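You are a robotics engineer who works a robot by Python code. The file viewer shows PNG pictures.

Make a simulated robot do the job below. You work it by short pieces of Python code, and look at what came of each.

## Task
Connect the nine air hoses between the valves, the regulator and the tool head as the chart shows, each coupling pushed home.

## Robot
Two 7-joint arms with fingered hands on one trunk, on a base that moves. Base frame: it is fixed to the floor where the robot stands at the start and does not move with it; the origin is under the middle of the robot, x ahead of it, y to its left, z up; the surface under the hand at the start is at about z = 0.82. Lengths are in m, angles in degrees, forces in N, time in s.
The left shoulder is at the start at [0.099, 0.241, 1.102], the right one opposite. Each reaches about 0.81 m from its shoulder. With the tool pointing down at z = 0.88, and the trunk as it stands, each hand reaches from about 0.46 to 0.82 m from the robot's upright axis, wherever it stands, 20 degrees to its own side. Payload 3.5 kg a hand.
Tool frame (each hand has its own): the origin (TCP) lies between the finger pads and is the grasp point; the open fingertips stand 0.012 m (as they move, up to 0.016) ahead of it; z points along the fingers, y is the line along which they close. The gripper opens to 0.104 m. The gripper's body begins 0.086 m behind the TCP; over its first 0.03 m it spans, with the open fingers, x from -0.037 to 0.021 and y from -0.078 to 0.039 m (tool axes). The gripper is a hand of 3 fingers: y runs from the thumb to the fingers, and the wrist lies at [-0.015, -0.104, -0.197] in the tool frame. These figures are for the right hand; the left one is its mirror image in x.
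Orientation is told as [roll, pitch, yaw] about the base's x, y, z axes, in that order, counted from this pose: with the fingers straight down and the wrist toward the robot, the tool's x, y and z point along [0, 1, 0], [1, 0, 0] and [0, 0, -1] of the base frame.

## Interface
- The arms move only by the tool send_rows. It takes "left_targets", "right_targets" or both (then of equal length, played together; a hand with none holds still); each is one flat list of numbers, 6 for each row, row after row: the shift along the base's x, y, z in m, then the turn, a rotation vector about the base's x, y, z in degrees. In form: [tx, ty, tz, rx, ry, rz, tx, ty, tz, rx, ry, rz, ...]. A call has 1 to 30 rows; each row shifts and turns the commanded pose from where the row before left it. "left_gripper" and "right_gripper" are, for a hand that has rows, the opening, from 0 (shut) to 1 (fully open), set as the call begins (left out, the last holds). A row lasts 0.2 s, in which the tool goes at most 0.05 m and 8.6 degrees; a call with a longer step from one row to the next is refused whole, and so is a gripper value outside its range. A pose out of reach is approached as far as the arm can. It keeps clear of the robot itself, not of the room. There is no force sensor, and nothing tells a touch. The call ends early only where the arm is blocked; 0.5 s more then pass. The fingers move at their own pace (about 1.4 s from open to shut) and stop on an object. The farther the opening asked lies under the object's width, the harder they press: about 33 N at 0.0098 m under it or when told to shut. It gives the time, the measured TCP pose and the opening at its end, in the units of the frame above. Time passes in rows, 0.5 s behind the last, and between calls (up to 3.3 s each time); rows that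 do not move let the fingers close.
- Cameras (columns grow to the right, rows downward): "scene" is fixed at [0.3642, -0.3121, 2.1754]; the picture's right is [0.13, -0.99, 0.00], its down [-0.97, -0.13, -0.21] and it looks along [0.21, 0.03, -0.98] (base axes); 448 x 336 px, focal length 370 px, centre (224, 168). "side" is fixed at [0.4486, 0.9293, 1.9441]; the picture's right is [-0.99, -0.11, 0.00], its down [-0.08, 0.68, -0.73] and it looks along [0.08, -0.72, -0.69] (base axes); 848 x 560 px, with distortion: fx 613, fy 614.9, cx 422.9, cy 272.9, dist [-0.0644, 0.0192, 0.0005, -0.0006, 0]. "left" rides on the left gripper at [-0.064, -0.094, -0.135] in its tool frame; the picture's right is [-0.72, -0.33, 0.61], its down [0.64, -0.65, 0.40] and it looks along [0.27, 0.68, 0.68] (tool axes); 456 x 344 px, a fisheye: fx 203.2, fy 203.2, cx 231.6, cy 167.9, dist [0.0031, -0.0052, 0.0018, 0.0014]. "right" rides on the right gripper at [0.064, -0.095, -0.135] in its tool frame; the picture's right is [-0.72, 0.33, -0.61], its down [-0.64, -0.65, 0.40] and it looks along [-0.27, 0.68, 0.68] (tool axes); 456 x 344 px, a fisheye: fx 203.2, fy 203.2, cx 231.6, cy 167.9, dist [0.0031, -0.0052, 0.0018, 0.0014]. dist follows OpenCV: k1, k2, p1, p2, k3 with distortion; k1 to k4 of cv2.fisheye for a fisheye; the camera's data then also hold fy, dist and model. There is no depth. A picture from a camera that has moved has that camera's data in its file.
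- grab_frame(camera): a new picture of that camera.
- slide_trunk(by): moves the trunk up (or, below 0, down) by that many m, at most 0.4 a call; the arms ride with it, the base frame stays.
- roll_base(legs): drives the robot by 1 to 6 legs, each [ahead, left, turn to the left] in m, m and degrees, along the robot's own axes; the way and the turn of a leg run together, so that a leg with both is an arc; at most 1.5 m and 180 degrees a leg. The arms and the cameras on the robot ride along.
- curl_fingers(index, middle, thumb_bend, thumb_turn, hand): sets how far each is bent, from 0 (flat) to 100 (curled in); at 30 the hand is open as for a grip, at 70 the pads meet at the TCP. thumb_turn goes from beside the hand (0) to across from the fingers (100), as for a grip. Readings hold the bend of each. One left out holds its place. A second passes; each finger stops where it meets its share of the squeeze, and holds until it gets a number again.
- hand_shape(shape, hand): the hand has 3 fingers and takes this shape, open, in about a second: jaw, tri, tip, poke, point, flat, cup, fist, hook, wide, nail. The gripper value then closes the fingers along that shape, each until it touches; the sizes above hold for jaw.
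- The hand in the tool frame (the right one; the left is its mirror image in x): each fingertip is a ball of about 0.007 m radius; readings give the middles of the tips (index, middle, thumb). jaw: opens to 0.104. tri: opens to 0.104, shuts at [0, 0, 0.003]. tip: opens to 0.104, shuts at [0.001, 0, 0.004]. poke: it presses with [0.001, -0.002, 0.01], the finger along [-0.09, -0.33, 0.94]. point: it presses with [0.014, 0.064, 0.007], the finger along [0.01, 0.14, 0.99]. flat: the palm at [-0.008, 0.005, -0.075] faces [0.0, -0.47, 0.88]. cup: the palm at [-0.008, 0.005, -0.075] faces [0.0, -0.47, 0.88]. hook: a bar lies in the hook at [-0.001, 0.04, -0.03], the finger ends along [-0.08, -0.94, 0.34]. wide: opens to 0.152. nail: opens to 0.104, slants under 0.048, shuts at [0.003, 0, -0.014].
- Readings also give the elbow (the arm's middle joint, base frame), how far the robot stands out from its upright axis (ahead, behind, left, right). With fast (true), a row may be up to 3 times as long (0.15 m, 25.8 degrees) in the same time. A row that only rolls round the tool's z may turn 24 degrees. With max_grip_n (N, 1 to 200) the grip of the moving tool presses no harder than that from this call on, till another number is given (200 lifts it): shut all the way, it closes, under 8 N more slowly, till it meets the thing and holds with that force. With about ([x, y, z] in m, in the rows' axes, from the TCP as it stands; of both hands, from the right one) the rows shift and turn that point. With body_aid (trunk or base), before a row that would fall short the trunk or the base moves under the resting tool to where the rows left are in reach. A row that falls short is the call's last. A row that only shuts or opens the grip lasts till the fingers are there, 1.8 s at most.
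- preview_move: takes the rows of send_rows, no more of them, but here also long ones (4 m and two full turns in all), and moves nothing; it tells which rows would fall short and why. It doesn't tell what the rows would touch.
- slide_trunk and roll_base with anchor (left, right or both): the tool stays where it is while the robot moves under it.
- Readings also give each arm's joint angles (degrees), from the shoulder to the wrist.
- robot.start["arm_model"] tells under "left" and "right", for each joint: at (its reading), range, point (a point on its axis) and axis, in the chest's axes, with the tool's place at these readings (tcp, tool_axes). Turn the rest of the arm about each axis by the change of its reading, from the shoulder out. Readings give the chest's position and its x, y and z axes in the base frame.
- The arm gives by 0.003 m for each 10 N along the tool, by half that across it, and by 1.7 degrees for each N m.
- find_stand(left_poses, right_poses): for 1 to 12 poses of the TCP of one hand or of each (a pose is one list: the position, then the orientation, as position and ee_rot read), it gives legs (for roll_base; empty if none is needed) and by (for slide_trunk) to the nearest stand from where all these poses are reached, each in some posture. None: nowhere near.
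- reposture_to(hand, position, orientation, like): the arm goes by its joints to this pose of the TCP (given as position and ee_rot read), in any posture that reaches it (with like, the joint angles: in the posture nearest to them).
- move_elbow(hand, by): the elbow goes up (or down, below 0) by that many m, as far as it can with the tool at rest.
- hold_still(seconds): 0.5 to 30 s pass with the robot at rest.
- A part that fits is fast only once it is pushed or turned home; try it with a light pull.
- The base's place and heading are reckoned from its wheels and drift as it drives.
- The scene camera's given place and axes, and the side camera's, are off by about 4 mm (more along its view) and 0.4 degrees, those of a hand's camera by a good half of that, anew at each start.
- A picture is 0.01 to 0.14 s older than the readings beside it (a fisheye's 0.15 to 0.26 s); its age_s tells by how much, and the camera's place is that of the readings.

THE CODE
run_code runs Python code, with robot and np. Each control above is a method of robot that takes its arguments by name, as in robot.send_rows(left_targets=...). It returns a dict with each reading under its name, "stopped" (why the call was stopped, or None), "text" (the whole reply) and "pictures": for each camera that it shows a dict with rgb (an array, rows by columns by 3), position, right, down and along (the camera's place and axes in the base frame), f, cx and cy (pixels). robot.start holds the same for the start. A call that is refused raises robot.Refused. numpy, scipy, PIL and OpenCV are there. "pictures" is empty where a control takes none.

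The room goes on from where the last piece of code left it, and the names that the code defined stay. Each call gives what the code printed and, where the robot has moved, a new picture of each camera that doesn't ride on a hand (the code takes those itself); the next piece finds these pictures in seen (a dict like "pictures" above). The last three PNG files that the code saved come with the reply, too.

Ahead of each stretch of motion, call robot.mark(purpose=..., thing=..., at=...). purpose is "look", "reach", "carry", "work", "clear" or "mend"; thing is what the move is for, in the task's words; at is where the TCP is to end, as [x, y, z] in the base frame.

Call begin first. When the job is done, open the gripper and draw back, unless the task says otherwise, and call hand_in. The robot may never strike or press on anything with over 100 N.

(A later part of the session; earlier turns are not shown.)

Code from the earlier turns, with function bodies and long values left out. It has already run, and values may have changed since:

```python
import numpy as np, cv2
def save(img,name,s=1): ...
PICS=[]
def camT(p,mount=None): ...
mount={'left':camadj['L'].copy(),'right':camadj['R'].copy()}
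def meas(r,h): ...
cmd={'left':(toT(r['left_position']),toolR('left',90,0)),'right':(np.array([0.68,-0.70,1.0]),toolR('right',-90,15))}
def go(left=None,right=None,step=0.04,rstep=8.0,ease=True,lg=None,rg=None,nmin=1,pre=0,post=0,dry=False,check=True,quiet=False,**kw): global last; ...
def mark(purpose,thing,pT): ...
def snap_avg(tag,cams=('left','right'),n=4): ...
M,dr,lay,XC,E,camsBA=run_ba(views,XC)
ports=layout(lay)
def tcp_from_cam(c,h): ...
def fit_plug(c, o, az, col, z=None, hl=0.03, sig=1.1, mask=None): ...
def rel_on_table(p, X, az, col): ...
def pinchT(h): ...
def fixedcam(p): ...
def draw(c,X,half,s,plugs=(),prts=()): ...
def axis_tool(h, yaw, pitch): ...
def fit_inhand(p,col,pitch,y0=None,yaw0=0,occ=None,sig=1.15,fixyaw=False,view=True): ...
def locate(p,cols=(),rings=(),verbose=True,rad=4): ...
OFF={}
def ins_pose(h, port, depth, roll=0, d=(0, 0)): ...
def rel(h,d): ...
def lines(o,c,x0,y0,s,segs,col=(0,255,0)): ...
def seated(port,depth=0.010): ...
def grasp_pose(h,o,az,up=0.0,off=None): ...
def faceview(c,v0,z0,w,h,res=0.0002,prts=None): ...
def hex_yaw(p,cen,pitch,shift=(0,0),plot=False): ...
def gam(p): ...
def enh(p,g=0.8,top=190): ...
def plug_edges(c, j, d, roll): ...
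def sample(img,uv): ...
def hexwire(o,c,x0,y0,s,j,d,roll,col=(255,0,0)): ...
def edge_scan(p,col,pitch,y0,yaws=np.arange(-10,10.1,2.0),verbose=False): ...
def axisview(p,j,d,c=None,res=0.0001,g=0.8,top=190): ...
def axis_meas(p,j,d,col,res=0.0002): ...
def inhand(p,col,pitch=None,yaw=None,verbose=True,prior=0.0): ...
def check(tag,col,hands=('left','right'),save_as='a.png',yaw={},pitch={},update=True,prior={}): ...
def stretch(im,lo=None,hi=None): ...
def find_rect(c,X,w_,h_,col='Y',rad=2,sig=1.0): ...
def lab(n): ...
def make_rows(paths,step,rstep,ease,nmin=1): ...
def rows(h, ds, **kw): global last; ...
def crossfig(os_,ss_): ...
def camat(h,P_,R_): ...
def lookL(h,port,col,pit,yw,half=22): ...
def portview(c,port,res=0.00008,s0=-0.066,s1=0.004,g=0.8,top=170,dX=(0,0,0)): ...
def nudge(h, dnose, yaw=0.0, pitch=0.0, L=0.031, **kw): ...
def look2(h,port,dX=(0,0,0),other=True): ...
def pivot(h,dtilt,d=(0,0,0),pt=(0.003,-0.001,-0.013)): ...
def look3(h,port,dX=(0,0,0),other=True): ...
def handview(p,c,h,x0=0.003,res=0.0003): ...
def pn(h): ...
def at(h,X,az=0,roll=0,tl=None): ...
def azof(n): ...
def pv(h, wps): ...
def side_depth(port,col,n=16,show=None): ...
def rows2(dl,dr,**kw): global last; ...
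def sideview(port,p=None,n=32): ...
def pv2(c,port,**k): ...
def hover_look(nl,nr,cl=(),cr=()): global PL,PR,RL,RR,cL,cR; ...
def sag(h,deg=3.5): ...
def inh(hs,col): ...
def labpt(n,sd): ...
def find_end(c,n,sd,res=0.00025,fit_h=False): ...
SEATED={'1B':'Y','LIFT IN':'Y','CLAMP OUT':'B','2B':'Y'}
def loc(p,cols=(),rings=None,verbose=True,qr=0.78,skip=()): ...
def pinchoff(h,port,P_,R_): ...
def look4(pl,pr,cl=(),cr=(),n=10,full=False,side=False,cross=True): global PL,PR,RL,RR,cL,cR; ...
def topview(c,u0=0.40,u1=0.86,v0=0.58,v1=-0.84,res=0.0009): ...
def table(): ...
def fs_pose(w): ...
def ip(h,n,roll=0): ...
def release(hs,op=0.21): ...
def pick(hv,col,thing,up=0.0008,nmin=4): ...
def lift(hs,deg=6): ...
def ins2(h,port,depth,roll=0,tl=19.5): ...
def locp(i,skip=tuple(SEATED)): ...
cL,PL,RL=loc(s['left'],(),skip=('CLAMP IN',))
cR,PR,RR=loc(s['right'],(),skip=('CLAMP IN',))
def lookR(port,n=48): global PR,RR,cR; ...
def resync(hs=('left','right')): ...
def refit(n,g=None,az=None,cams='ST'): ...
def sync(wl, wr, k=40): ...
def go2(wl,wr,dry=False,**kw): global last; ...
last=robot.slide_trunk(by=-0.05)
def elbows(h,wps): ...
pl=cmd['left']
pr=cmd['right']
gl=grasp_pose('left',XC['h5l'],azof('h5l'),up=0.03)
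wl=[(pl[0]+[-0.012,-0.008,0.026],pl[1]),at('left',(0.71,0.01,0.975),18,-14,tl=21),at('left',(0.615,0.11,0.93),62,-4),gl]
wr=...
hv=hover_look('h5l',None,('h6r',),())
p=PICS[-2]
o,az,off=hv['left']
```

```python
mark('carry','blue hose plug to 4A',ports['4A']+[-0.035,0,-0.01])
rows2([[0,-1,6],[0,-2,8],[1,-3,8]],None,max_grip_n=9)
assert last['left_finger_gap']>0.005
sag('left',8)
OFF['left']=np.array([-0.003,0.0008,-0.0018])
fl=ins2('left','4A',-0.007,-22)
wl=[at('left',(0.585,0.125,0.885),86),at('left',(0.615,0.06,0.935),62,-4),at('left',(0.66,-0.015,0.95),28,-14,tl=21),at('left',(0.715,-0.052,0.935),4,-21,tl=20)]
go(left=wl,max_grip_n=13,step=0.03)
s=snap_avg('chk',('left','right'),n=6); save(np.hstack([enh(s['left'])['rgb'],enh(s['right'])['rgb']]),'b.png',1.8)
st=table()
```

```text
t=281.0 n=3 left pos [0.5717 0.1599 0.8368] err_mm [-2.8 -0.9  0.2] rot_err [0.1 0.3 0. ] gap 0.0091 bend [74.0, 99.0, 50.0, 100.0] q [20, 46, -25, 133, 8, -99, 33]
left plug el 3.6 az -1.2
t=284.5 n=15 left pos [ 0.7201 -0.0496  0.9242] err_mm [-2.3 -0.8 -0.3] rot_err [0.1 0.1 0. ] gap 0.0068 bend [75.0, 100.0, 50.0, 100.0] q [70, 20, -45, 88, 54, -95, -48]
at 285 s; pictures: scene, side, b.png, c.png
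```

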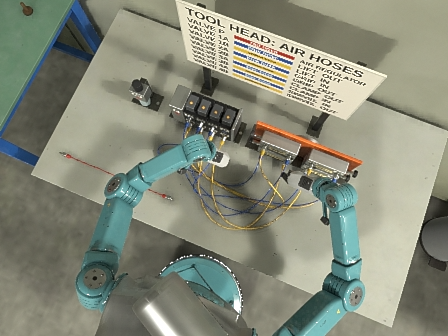

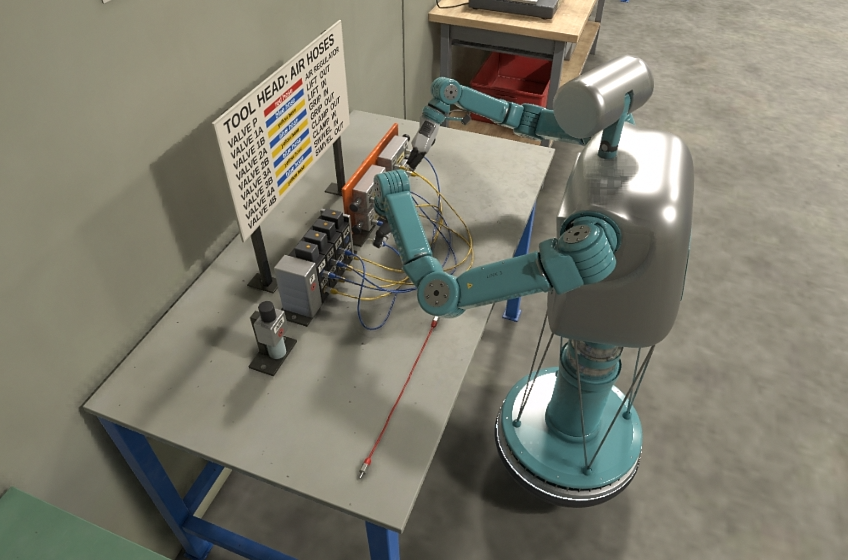

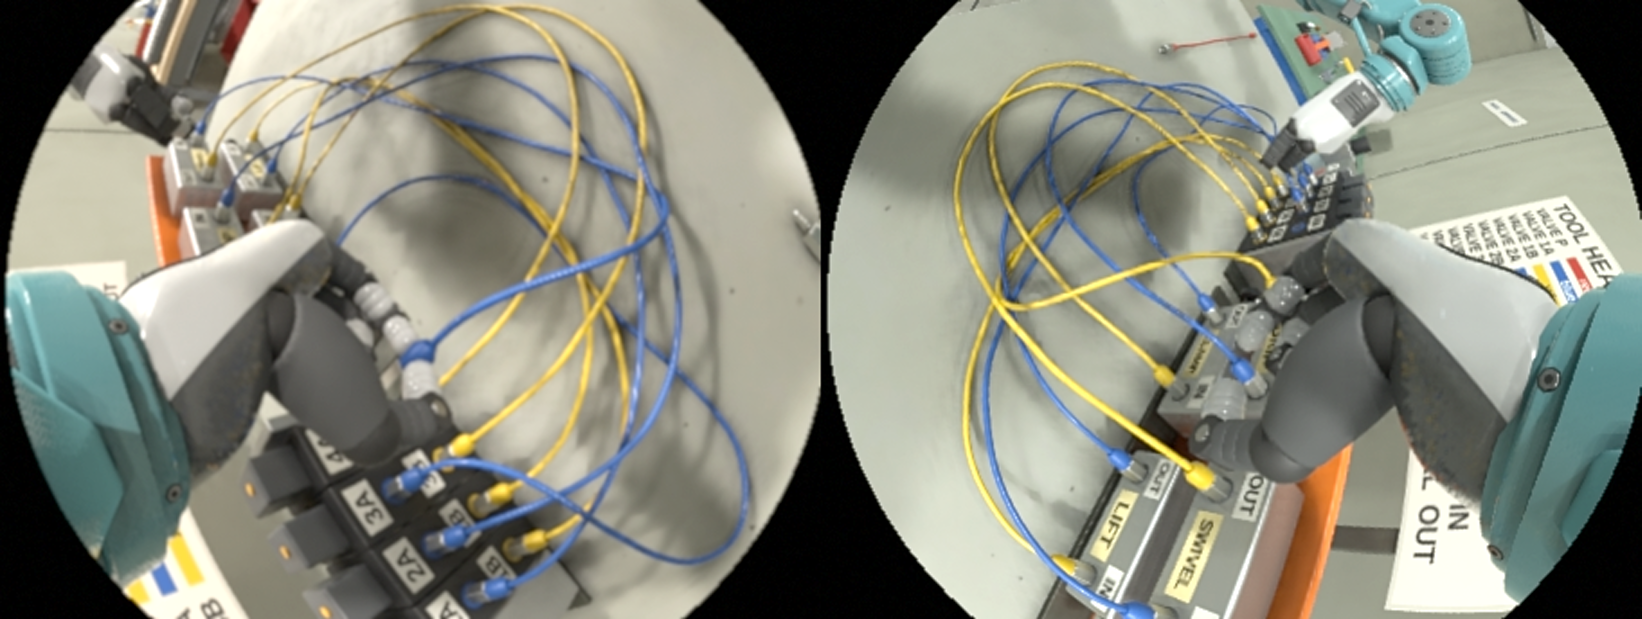

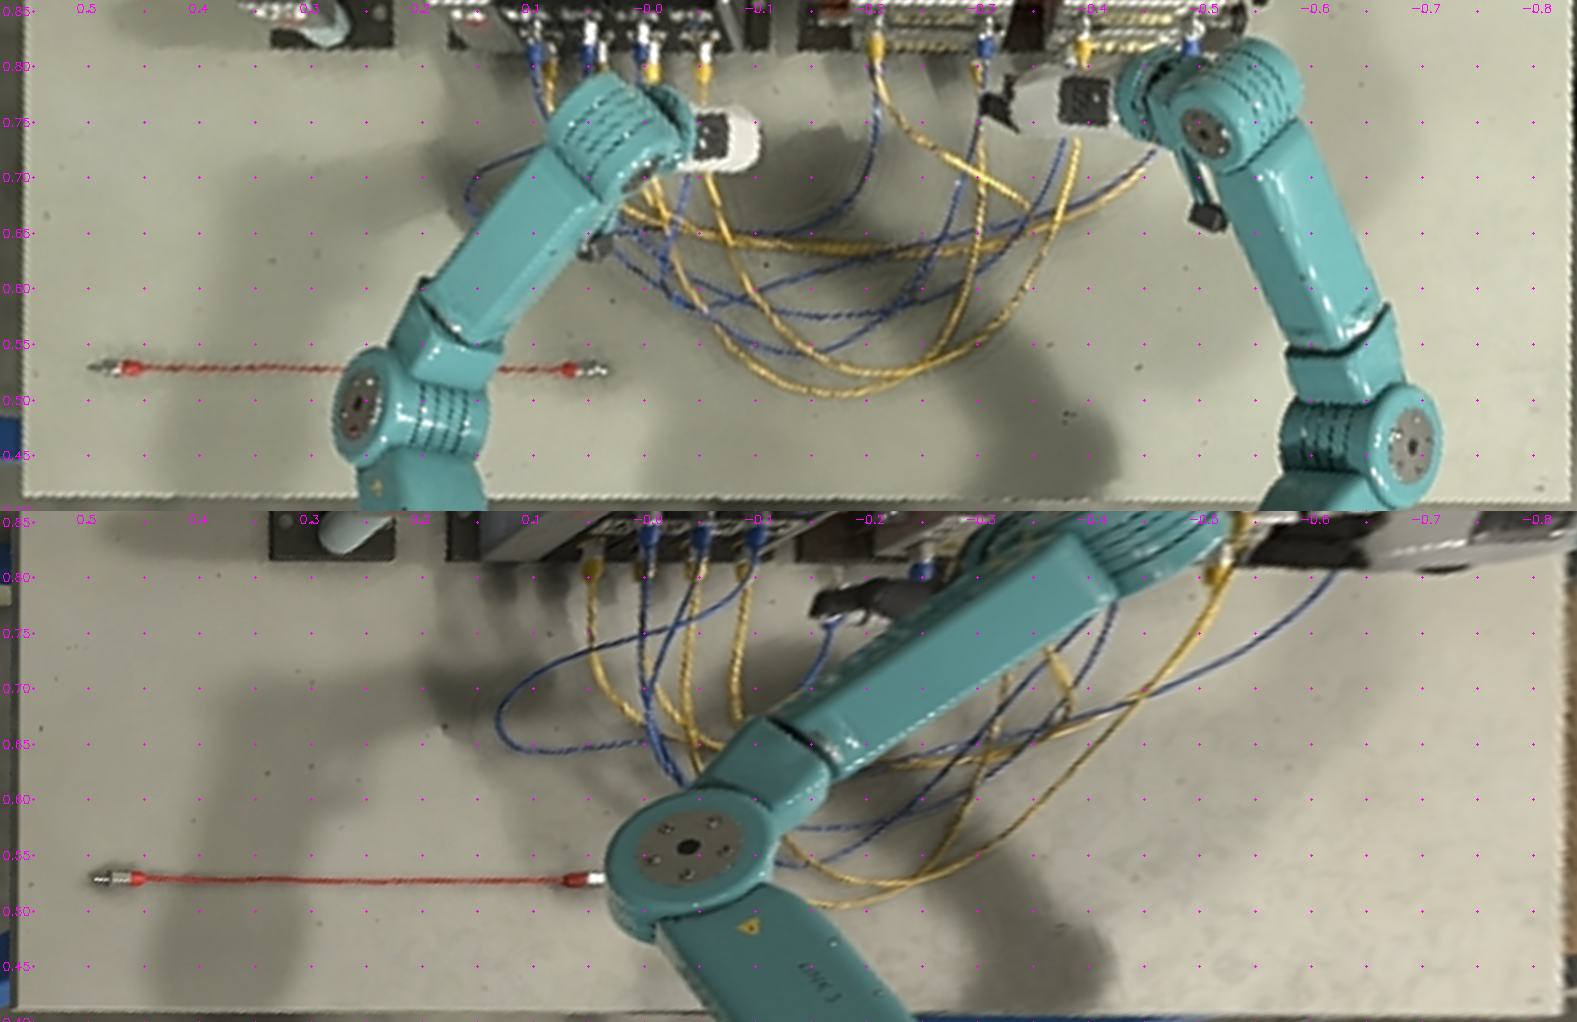

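```python
go(left=[(fl[0]+[-0.025,0,0.006],fl[1]),fl],max_grip_n=14,step=0.02)
s=look4('4A',None,full=True,n=16)
save(np.vstack([np.hstack([sideview('4A'),pv2(cL,'3A')]),np.hstack([pv2(cL,'4B'),pv2(cR,'4B')])]),'c.png')
```

```text
t=285.9 n=5 left pos [ 0.7778 -0.0528  0.8992] err_mm [-1.8  0.1 -0.6] rot_err [ 0.1 -0.1 -0.1] gap 0.0068 bend [75.0, 100.0, 50.0, 100.0] q [74, 13, -47, 66, 53, -87, -61]
left tcp [ 0.777  -0.0512  0.8973] -cmd [-2.5  1.7 -2.5] rot [ 0.2 -0.1 -0.1] *CLAMP OUT(0.9,0.6) *1A(0.4,0.7)
right tcp [ 0.7343 -0.3463  0.9737] -cmd [-0.3  0.2 -0.5] rot [-0.1 -0.   0. ] *SWIVEL IN(-0.0,-0.7) *CLAMP IN(0.7,0.2) *GRIP IN(0.2,0.3) *SWIVEL OUT(0.3,-1.2) SW<(-0.4,-0.0) LI<(-0.0,0.0) LI>(0.1,0.0)
   left pinch-port u -41.4 v 2.3 z -5.1
at 286 s; pictures: scene, side, b.png, a.png, c.png
```

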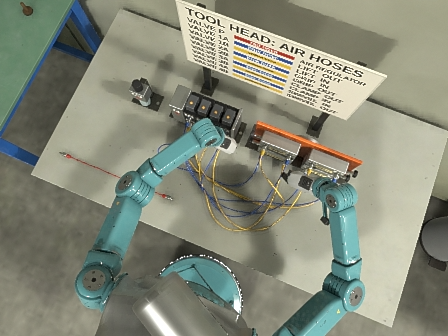

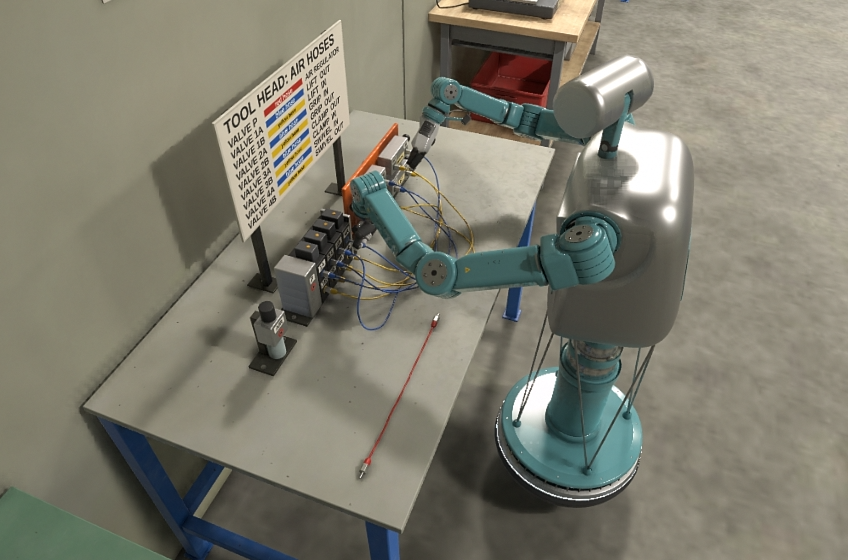

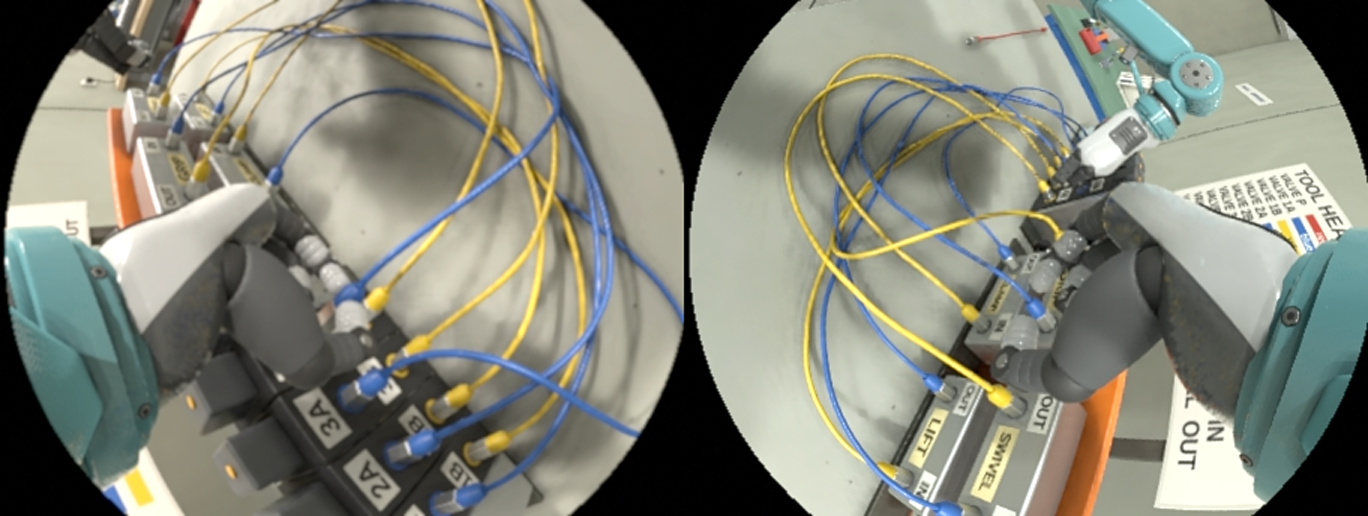

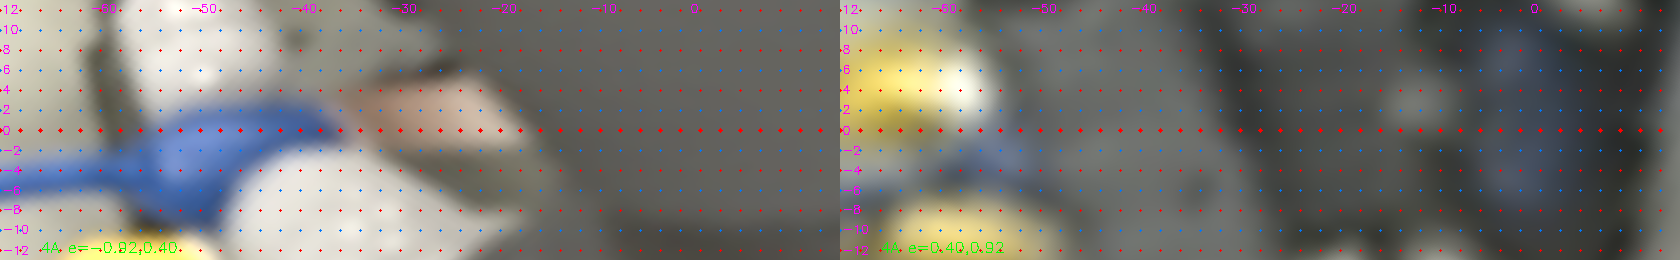

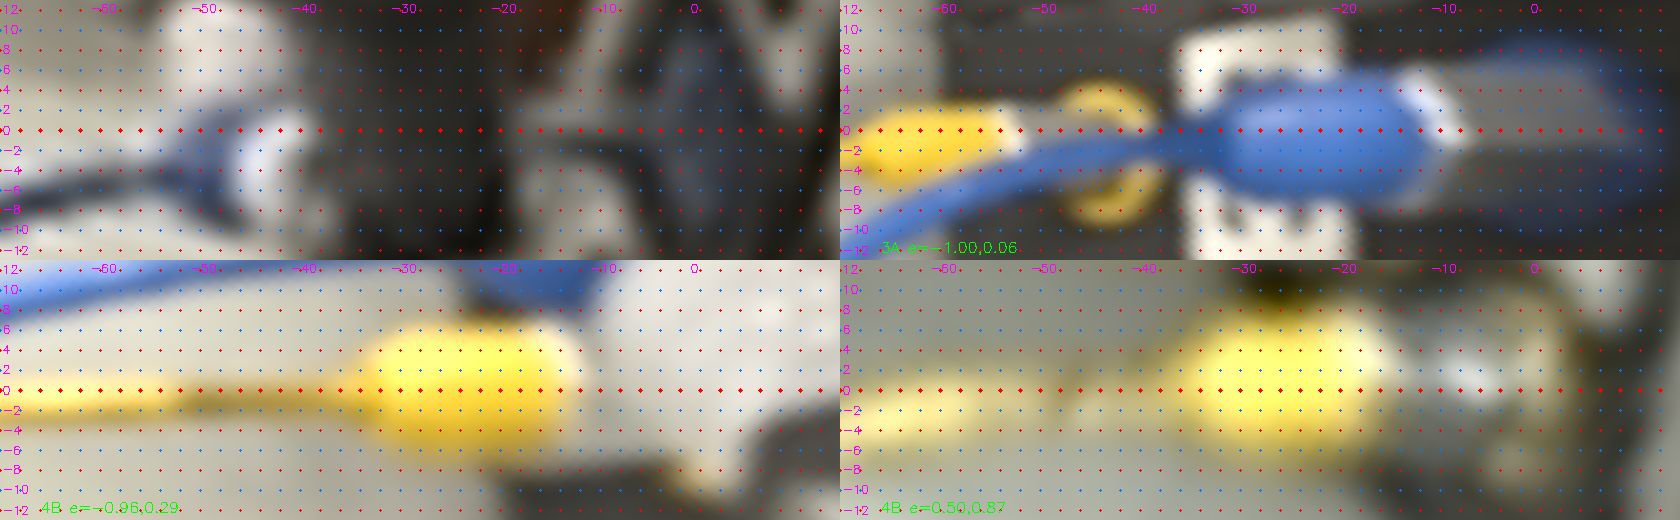

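```python
print(last['time_s'],cmd['left'][0],last['left_finger_gap'])
mark('work','hose plug into 4A',cmd['left'][0]+[0.012,0,0])
rows2([[2.5,-0.3,-0.2],[2,0,0],[0,0,0]],None,max_grip_n=14)
s=look4('4A',None,n=20)
save(np.hstack([sideview('4A'),pv2(cL,'3A')]),'c.png')
```

```text
285.9 [ 0.7796 -0.0529  0.8998] 0.0068
t=286.6 n=3 left pos [ 0.7812 -0.0535  0.8985] err_mm [-2.9 -0.3 -1.1] rot_err [ 0.1 -0.1 -0.1] gap 0.0068 bend [75.0, 100.0, 50.0, 100.0] q [75, 12, -47, 65, 53, -86, -62]
left tcp [ 0.78   -0.0526  0.897 ] -cmd [-4.1  0.6 -2.6] rot [ 0.1 -0.1 -0.1] *1A(0.7,0.0)
right tcp [ 0.7344 -0.3461  0.9738] -cmd [-0.2  0.4 -0.4] rot [-0.1  0.1  0. ] *SWIVEL IN(-0.1,-0.8) *CLAMP IN(0.8,0.3) *SWIVEL OUT(0.3,-1.1) SW<(-0.5,-0.0) LI<(0.1,0.0) LI>(0.1,0.1)
   left pinch-port u -38.4 v 0.9 z -5.5
at 287 s; pictures: scene, side, a.png, c.png
```

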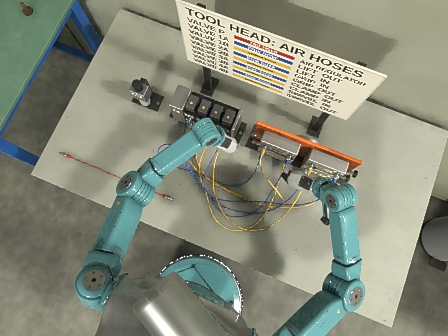

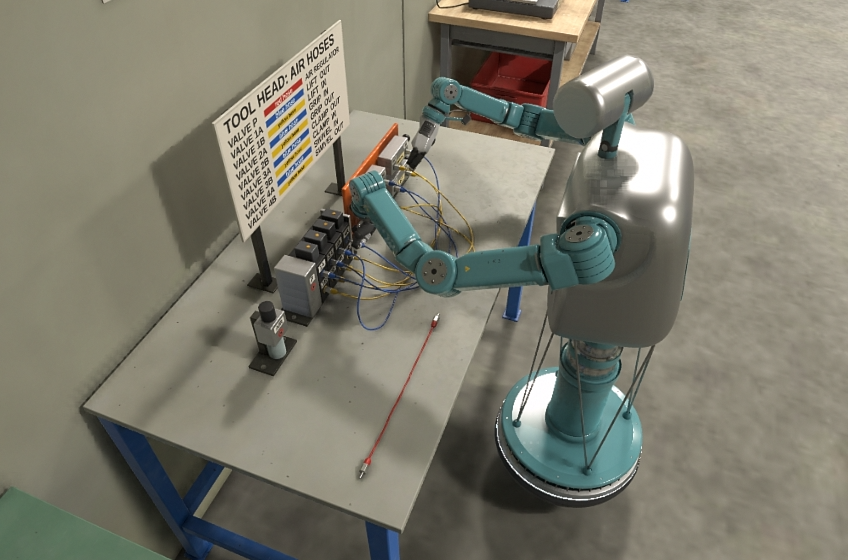

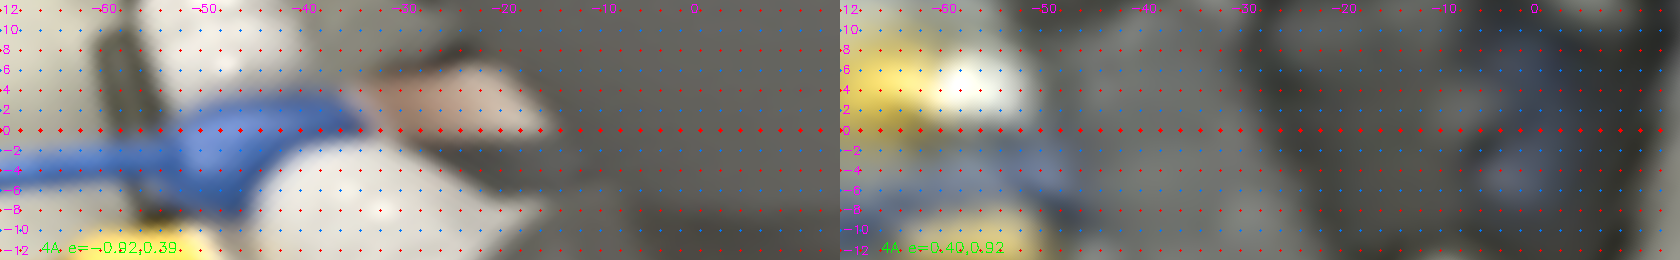

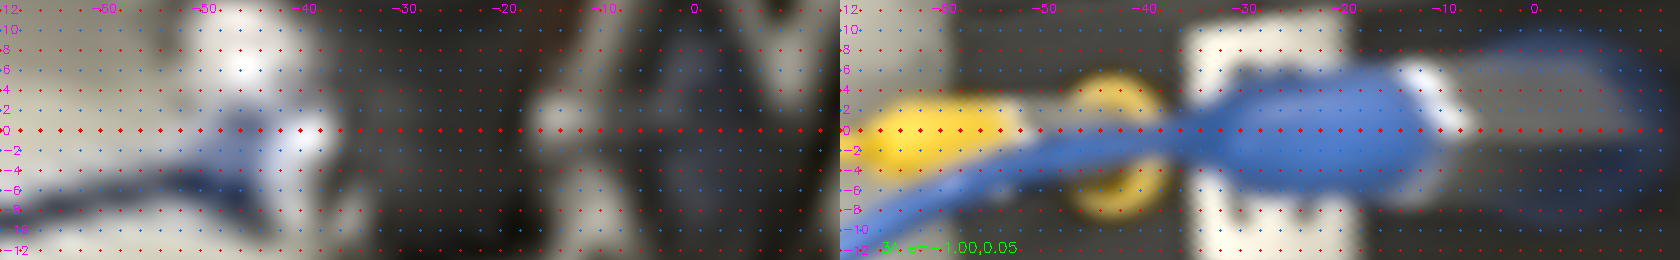

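```python
rows2([[2.3,0,0],[2.3,0,0],[2.3,0.2,0],[0,0,0]],None,max_grip_n=13)
s=look4('4A',None,n=12)
save(np.hstack([sideview('4A'),pv2(cL,'3A')]),'c.png')
```

```text
t=287.9 n=4 left pos [ 0.787  -0.0541  0.9   ] err_mm [-4.  -1.1  0.4] rot_err [ 0.1  0.  -0.2] gap 0.0074 bend [75.0, 100.0, 50.0, 100.0] q [76, 11, -47, 62, 53, -86, -63]
left tcp [ 0.787  -0.0529  0.8985] -cmd [-3.9  0.1 -1.1] rot [ 0.1 -0.  -0.1] *CLAMP OUT(1.0,0.5) *1A(0.3,0.0)
right tcp [ 0.7341 -0.3462  0.974 ] -cmd [-0.5  0.3 -0.2] rot [-0.  0. -0.] *SWIVEL IN(-0.1,-0.7) *CLAMP IN(0.6,0.2) *SWIVEL OUT(0.2,-1.2) SW<(-0.5,-0.1) LI<(0.1,0.1) LI>(0.1,0.1)
   left pinch-port u -31.4 v 0.6 z -3.9
at 288 s; pictures: scene, side, a.png, c.png
```

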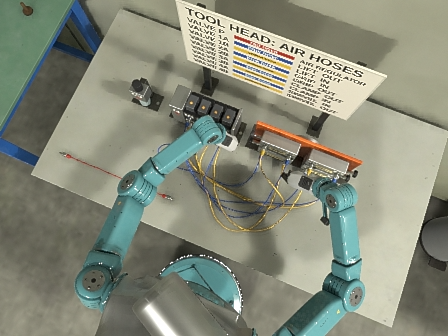

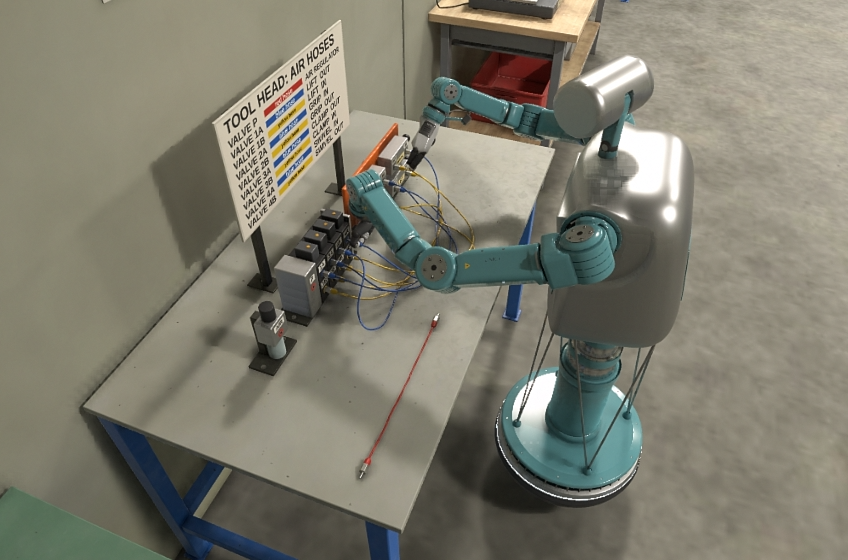

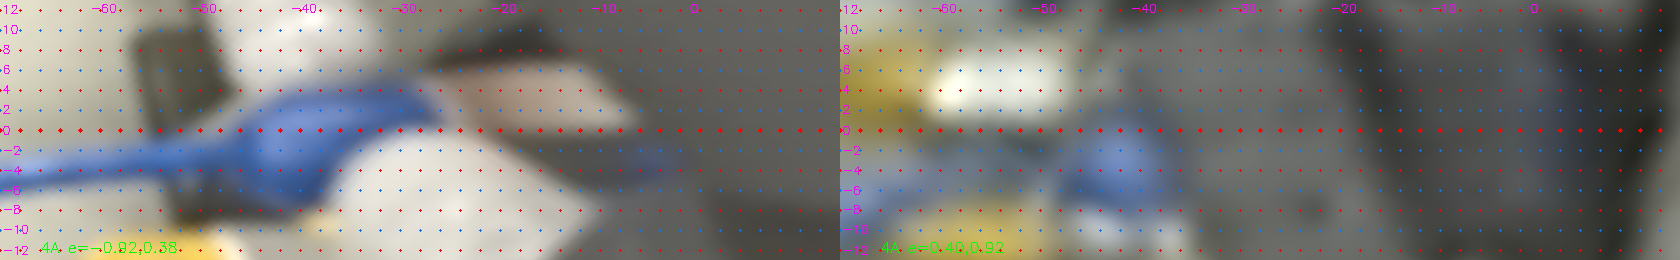

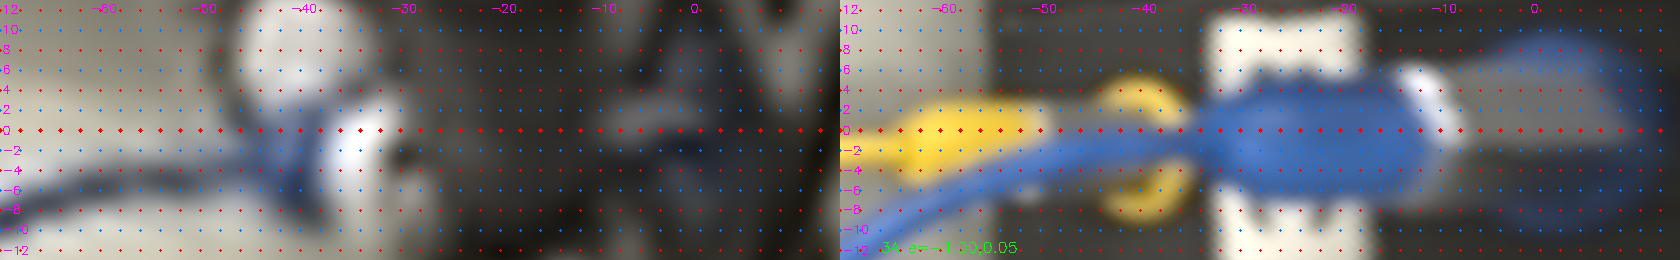

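```python
rows2([[0.8,0,1.3],[1,0,1.2],[1.0,0,0.9],[0,0,0]],None,max_grip_n=13)
s=look4('4A',None,n=10)
save(np.hstack([sideview('4A',n=16),pv2(cL,'3A')]),'c.png')
```

```text
t=288.9 n=4 left pos [ 0.7899 -0.0532  0.9016] err_mm [-3.9 -0.2 -1.4] rot_err [-0.   0.1 -0.1] gap 0.0074 bend [75.0, 100.0, 50.0, 100.0] q [77, 11, -47, 60, 53, -86, -64]
left tcp [ 0.7895 -0.0534  0.8997] -cmd [-4.3 -0.4 -3.4] rot [ 0.1  0.1 -0.1] *1B(0.3,-0.0)
right tcp [ 0.7343 -0.3461  0.9739] -cmd [-0.3  0.3 -0.3] rot [-0.  0. -0.] *SWIVEL IN(-0.1,-0.7) *CLAMP IN(0.7,0.2) *SWIVEL OUT(0.2,-1.2) SW<(-0.5,-0.1) LI<(0.1,0.0) LI>(0.1,0.1)
   left pinch-port u -28.9 v 0.1 z -2.8
at 289 s; pictures: scene, side, a.png, c.png
```

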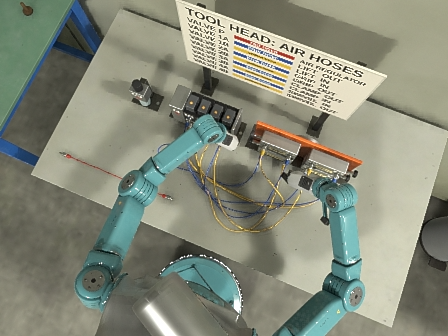

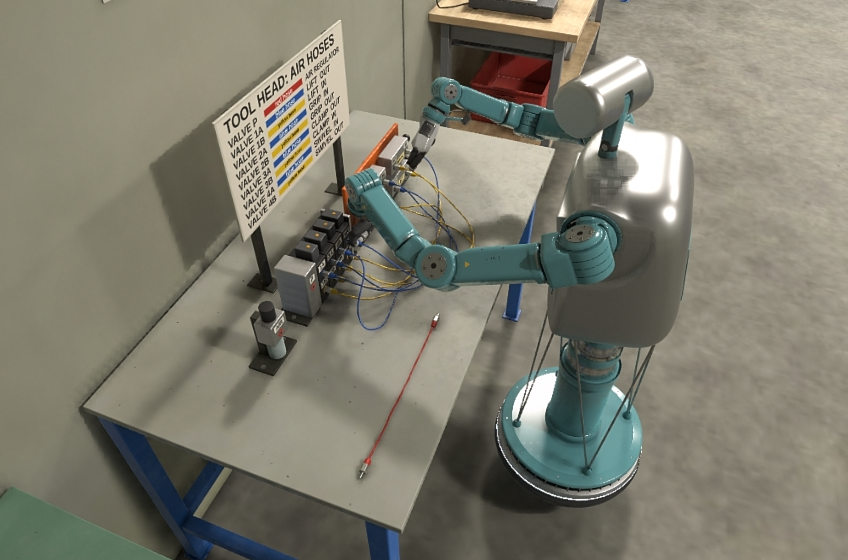

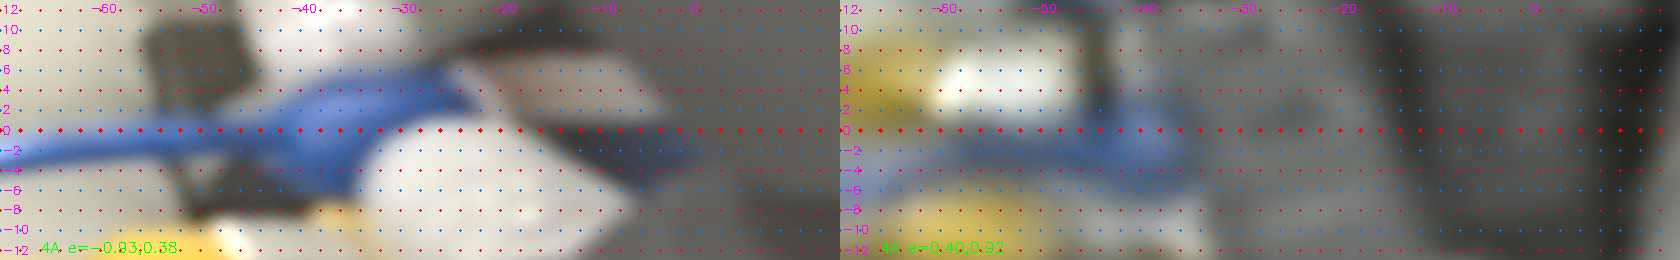

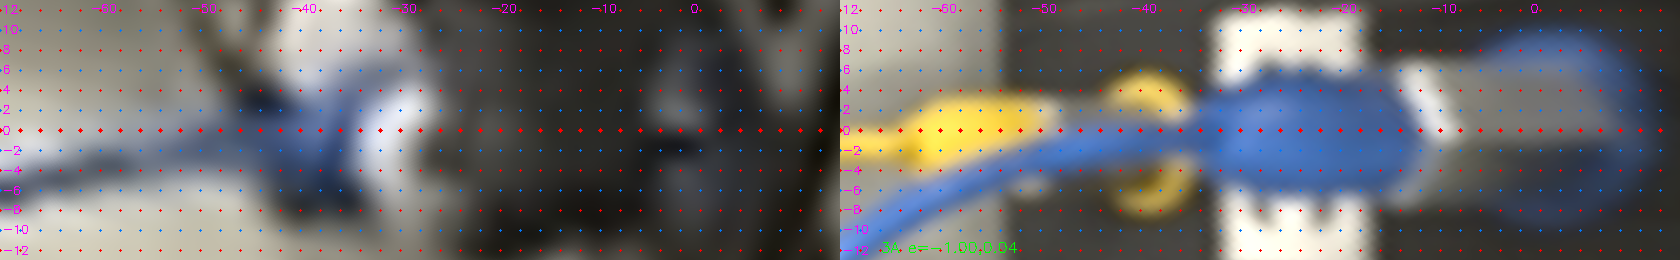

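```python
rows2([[0.8,0,1.2],[1.5,0.1,0.7],[3,0.3,0.2],[3,0.3,0],[3,0.3,0],[2.3,0.3,0],[0,0,0]],None,max_grip_n=24)
s=look4('4A',None,n=10)
save(np.hstack([sideview('4A',n=16),pv2(cL,'3A')]),'c.png')
```

```text
t=290.5 n=7 left pos [ 0.7956 -0.0547  0.9024] err_mm [-11.8  -3.   -2.7] rot_err [ 0.1  0.6 -0.2] gap 0.007 bend [75.0, 100.0, 50.0, 100.0] q [78, 9, -47, 55, 54, -85, -66]
left tcp [ 0.7962 -0.0536  0.9   ] -cmd [-11.2  -1.9  -5.2] rot [ 0.2  0.5 -0.2] *1B(0.1,0.1) *CLAMP OUT(0.7,1.0)
right tcp [ 0.7333 -0.3461  0.9743] -cmd [-1.3  0.4  0.1] rot [-0.1 -0.1 -0. ] *CLAMP IN(0.6,-0.0) *GRIP IN(0.2,0.1) *SWIVEL OUT(0.0,-1.4) SW<(-0.4,-0.1) LI<(0.2,0.1) LI>(0.1,0.2)
   left pinch-port u -22.2 v -0.1 z -2.4
at 291 s; pictures: scene, side, a.png, c.png
```

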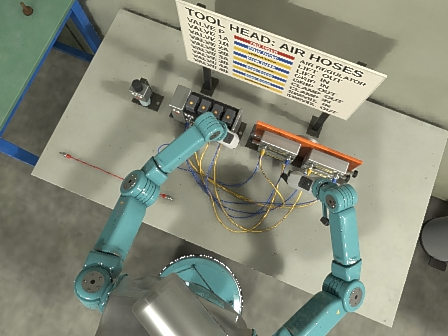

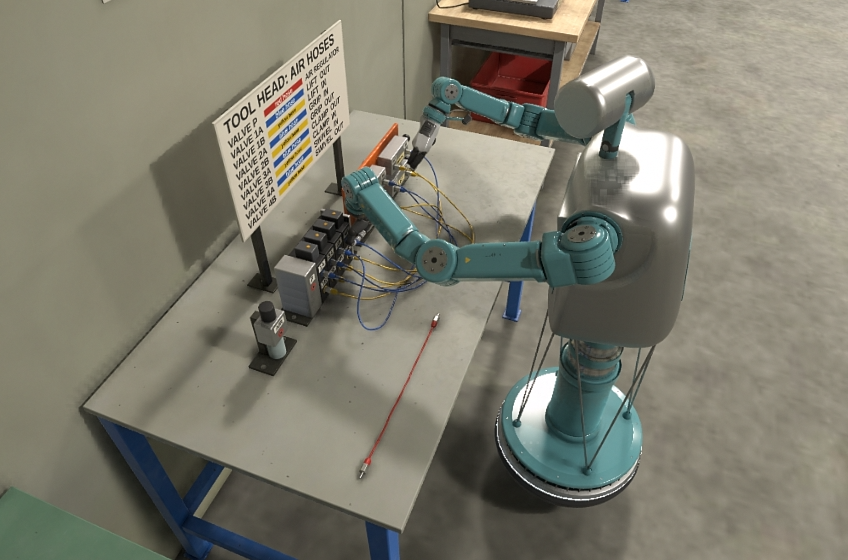

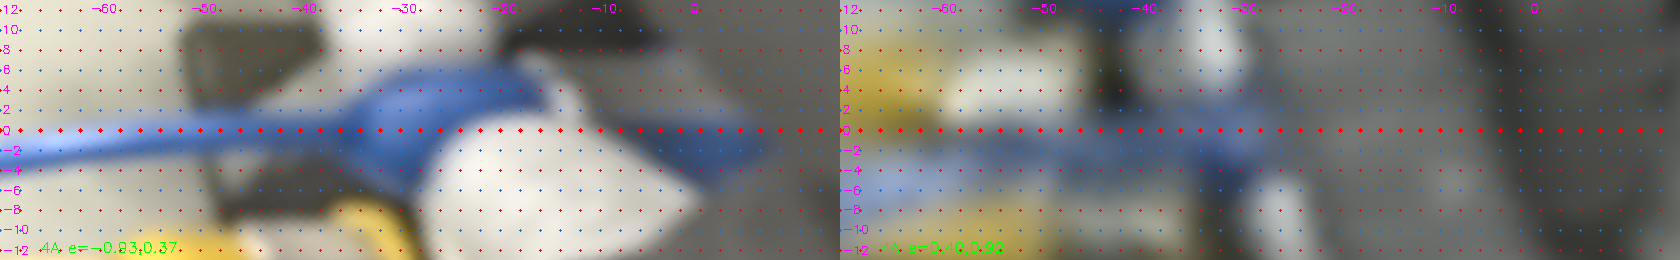

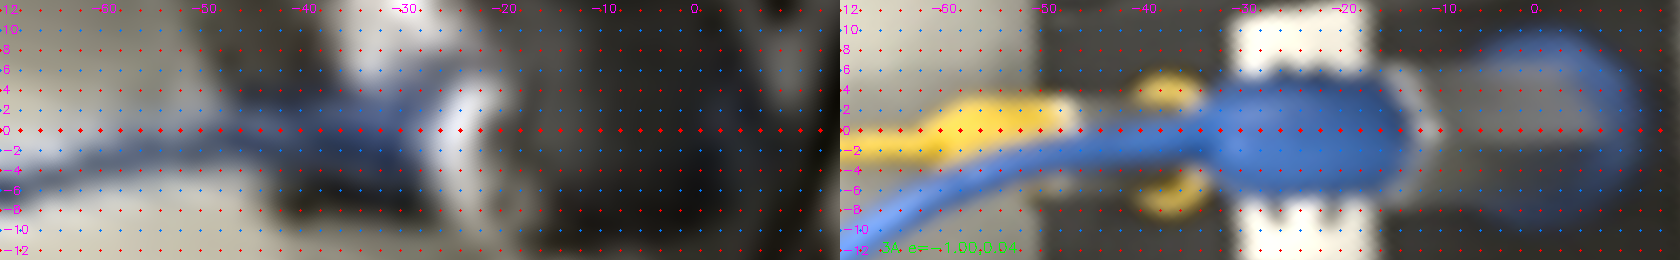

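```python
rows2([[-4,-0.5,-0.3],[-4,-0.5,-0.5],[-3,-0.3,-0.4],[-1.5,0,0],[0,0,0]],None,max_grip_n=12)
s=look4('4A',None,n=10)
save(np.hstack([sideview('4A',n=16),pv2(cL,'3A')]),'c.png')
```

```text
t=291.8 n=5 left pos [ 0.7948 -0.0529  0.903 ] err_mm [-0.   0.1 -0.9] rot_err [ 0.  -0.2  0.1] gap 0.0053 bend [74.0, 100.0, 50.0, 100.0] q [77, 10, -47, 59, 53, -85, -64]
left tcp [ 0.7948 -0.0526  0.9003] -cmd [-0.   0.4 -3.6] rot [ 0.  -0.2  0.1] *1B(0.0,-0.0) *CLAMP OUT(0.4,0.5)
right tcp [ 0.735  -0.346   0.9733] -cmd [ 0.4  0.4 -0.9] rot [-0.1  0.1 -0.1] *CLAMP IN(0.7,0.3) *GRIP IN(0.1,0.2) *SWIVEL OUT(0.1,-1.3) SW<(-0.4,-0.1) LI<(0.1,-0.1) LI>(0.1,0.1)
   left pinch-port u -23.6 v 0.9 z -2.1
at 292 s; pictures: scene, side, a.png, c.png
```

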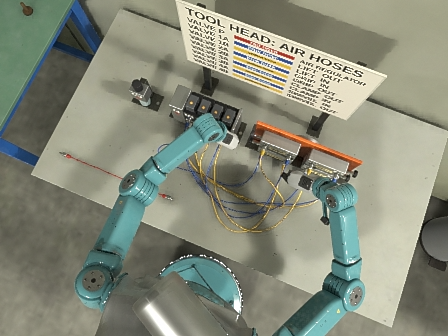

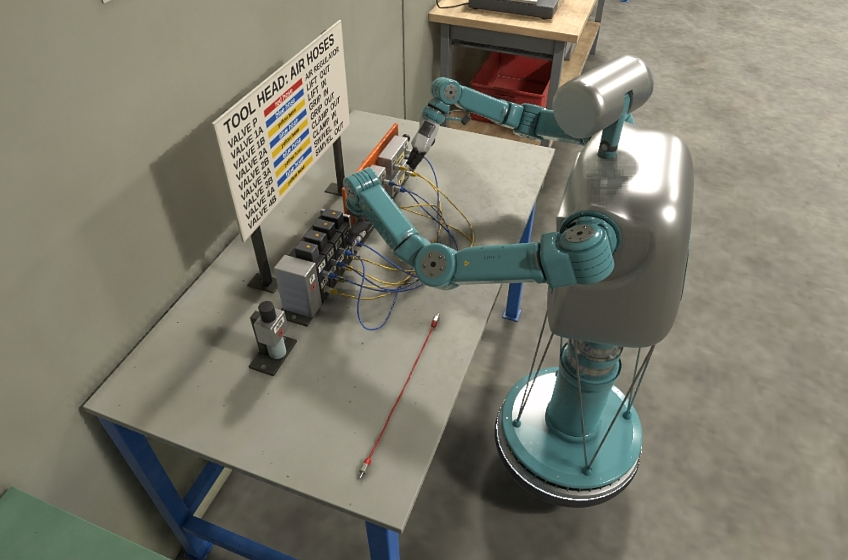

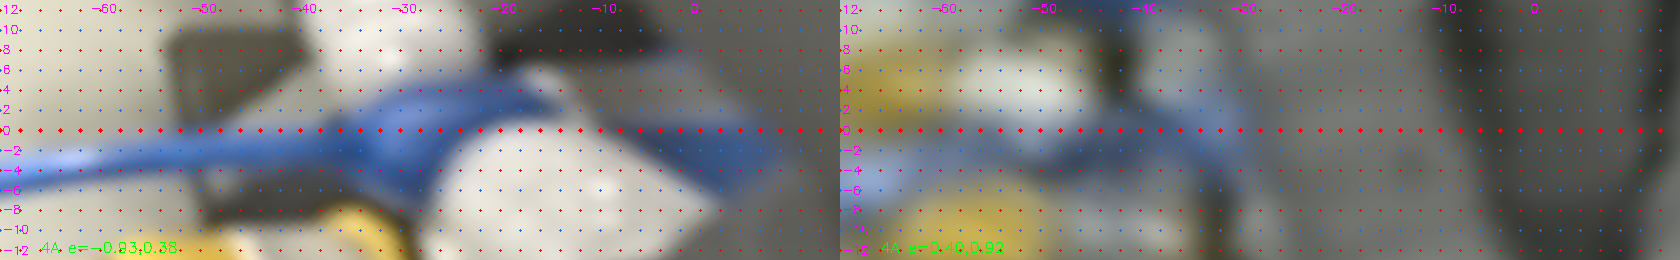

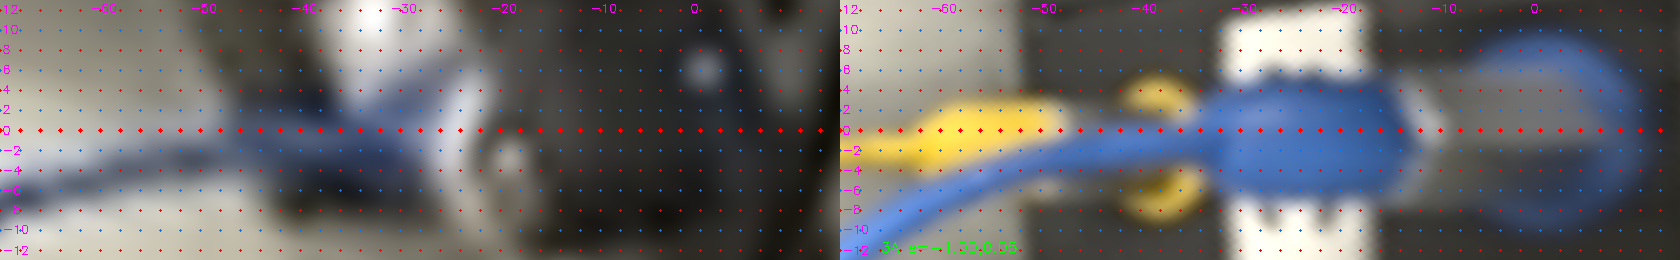

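```python
SEATED['4A']='B'
release(['left'],0.19)
pl=cmd['left']
go(left=[(pl[0]+[-0.012,-0.008,0.026],pl[1]),(pl[0]+[-0.05,-0.012,0.06],pl[1])])
s=snap_avg('chk',('left','right'),n=16); cL,PL,RL=loc(s['left'],(),skip=('4A',)); cR,PR,RR=loc(s['right'],(),skip=('4A',))
save(np.vstack([np.hstack([pv2(cL,n),pv2(cR,n)]) for n in('4A','3A','4B','3B')]),'a.png')
save(np.hstack([enh(s['left'])['rgb'],enh(s['right'])['rgb']]),'b.png',1.8)
save(np.hstack([side_depth('4A','B'),side_depth('3A','B')]),'c.png')
```

```text
t=292.9 n=3 left pos [ 0.7936 -0.0542  0.912 ] err_mm [-2.8 -1.1  1.1] rot_err [-0.1 -0.2 -0.2] gap 0.0198 bend [72.0, 96.0, 50.0, 100.0] q [78, 10, -47, 59, 54, -86, -64]
t=294.1 n=3 left pos [ 0.7449 -0.0645  0.9702] err_mm [-1.4  0.5 -0.7] rot_err [-0.1 -0.3 -0.2] gap 0.0198 bend [72.0, 93.0, 50.0, 100.0] q [78, 14, -45, 78, 55, -98, -52]
left tcp [ 0.7443 -0.0648  0.969 ] -cmd [-2.1  0.2 -1.9] rot [ 0.  -0.3 -0.1] *1A(0.1,0.6) P(-0.0,-0.1)
right tcp [ 0.7347 -0.3459  0.9736] -cmd [ 0.   0.5 -0.6] rot [-0.   0.1 -0.1] *CLAMP IN(0.6,0.1) *GRIP IN(0.2,0.1) *SWIVEL OUT(0.1,-1.4) SW<(-0.4,-0.2) LI<(0.1,-0.1) LI>(0.1,0.2)
4A side depth 12.4 res 0.07 q 0.66
3A side depth 13.6 res 0.35 q 0.40
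at 294 s; pictures: scene, side, a.png, b.png, c.png
```

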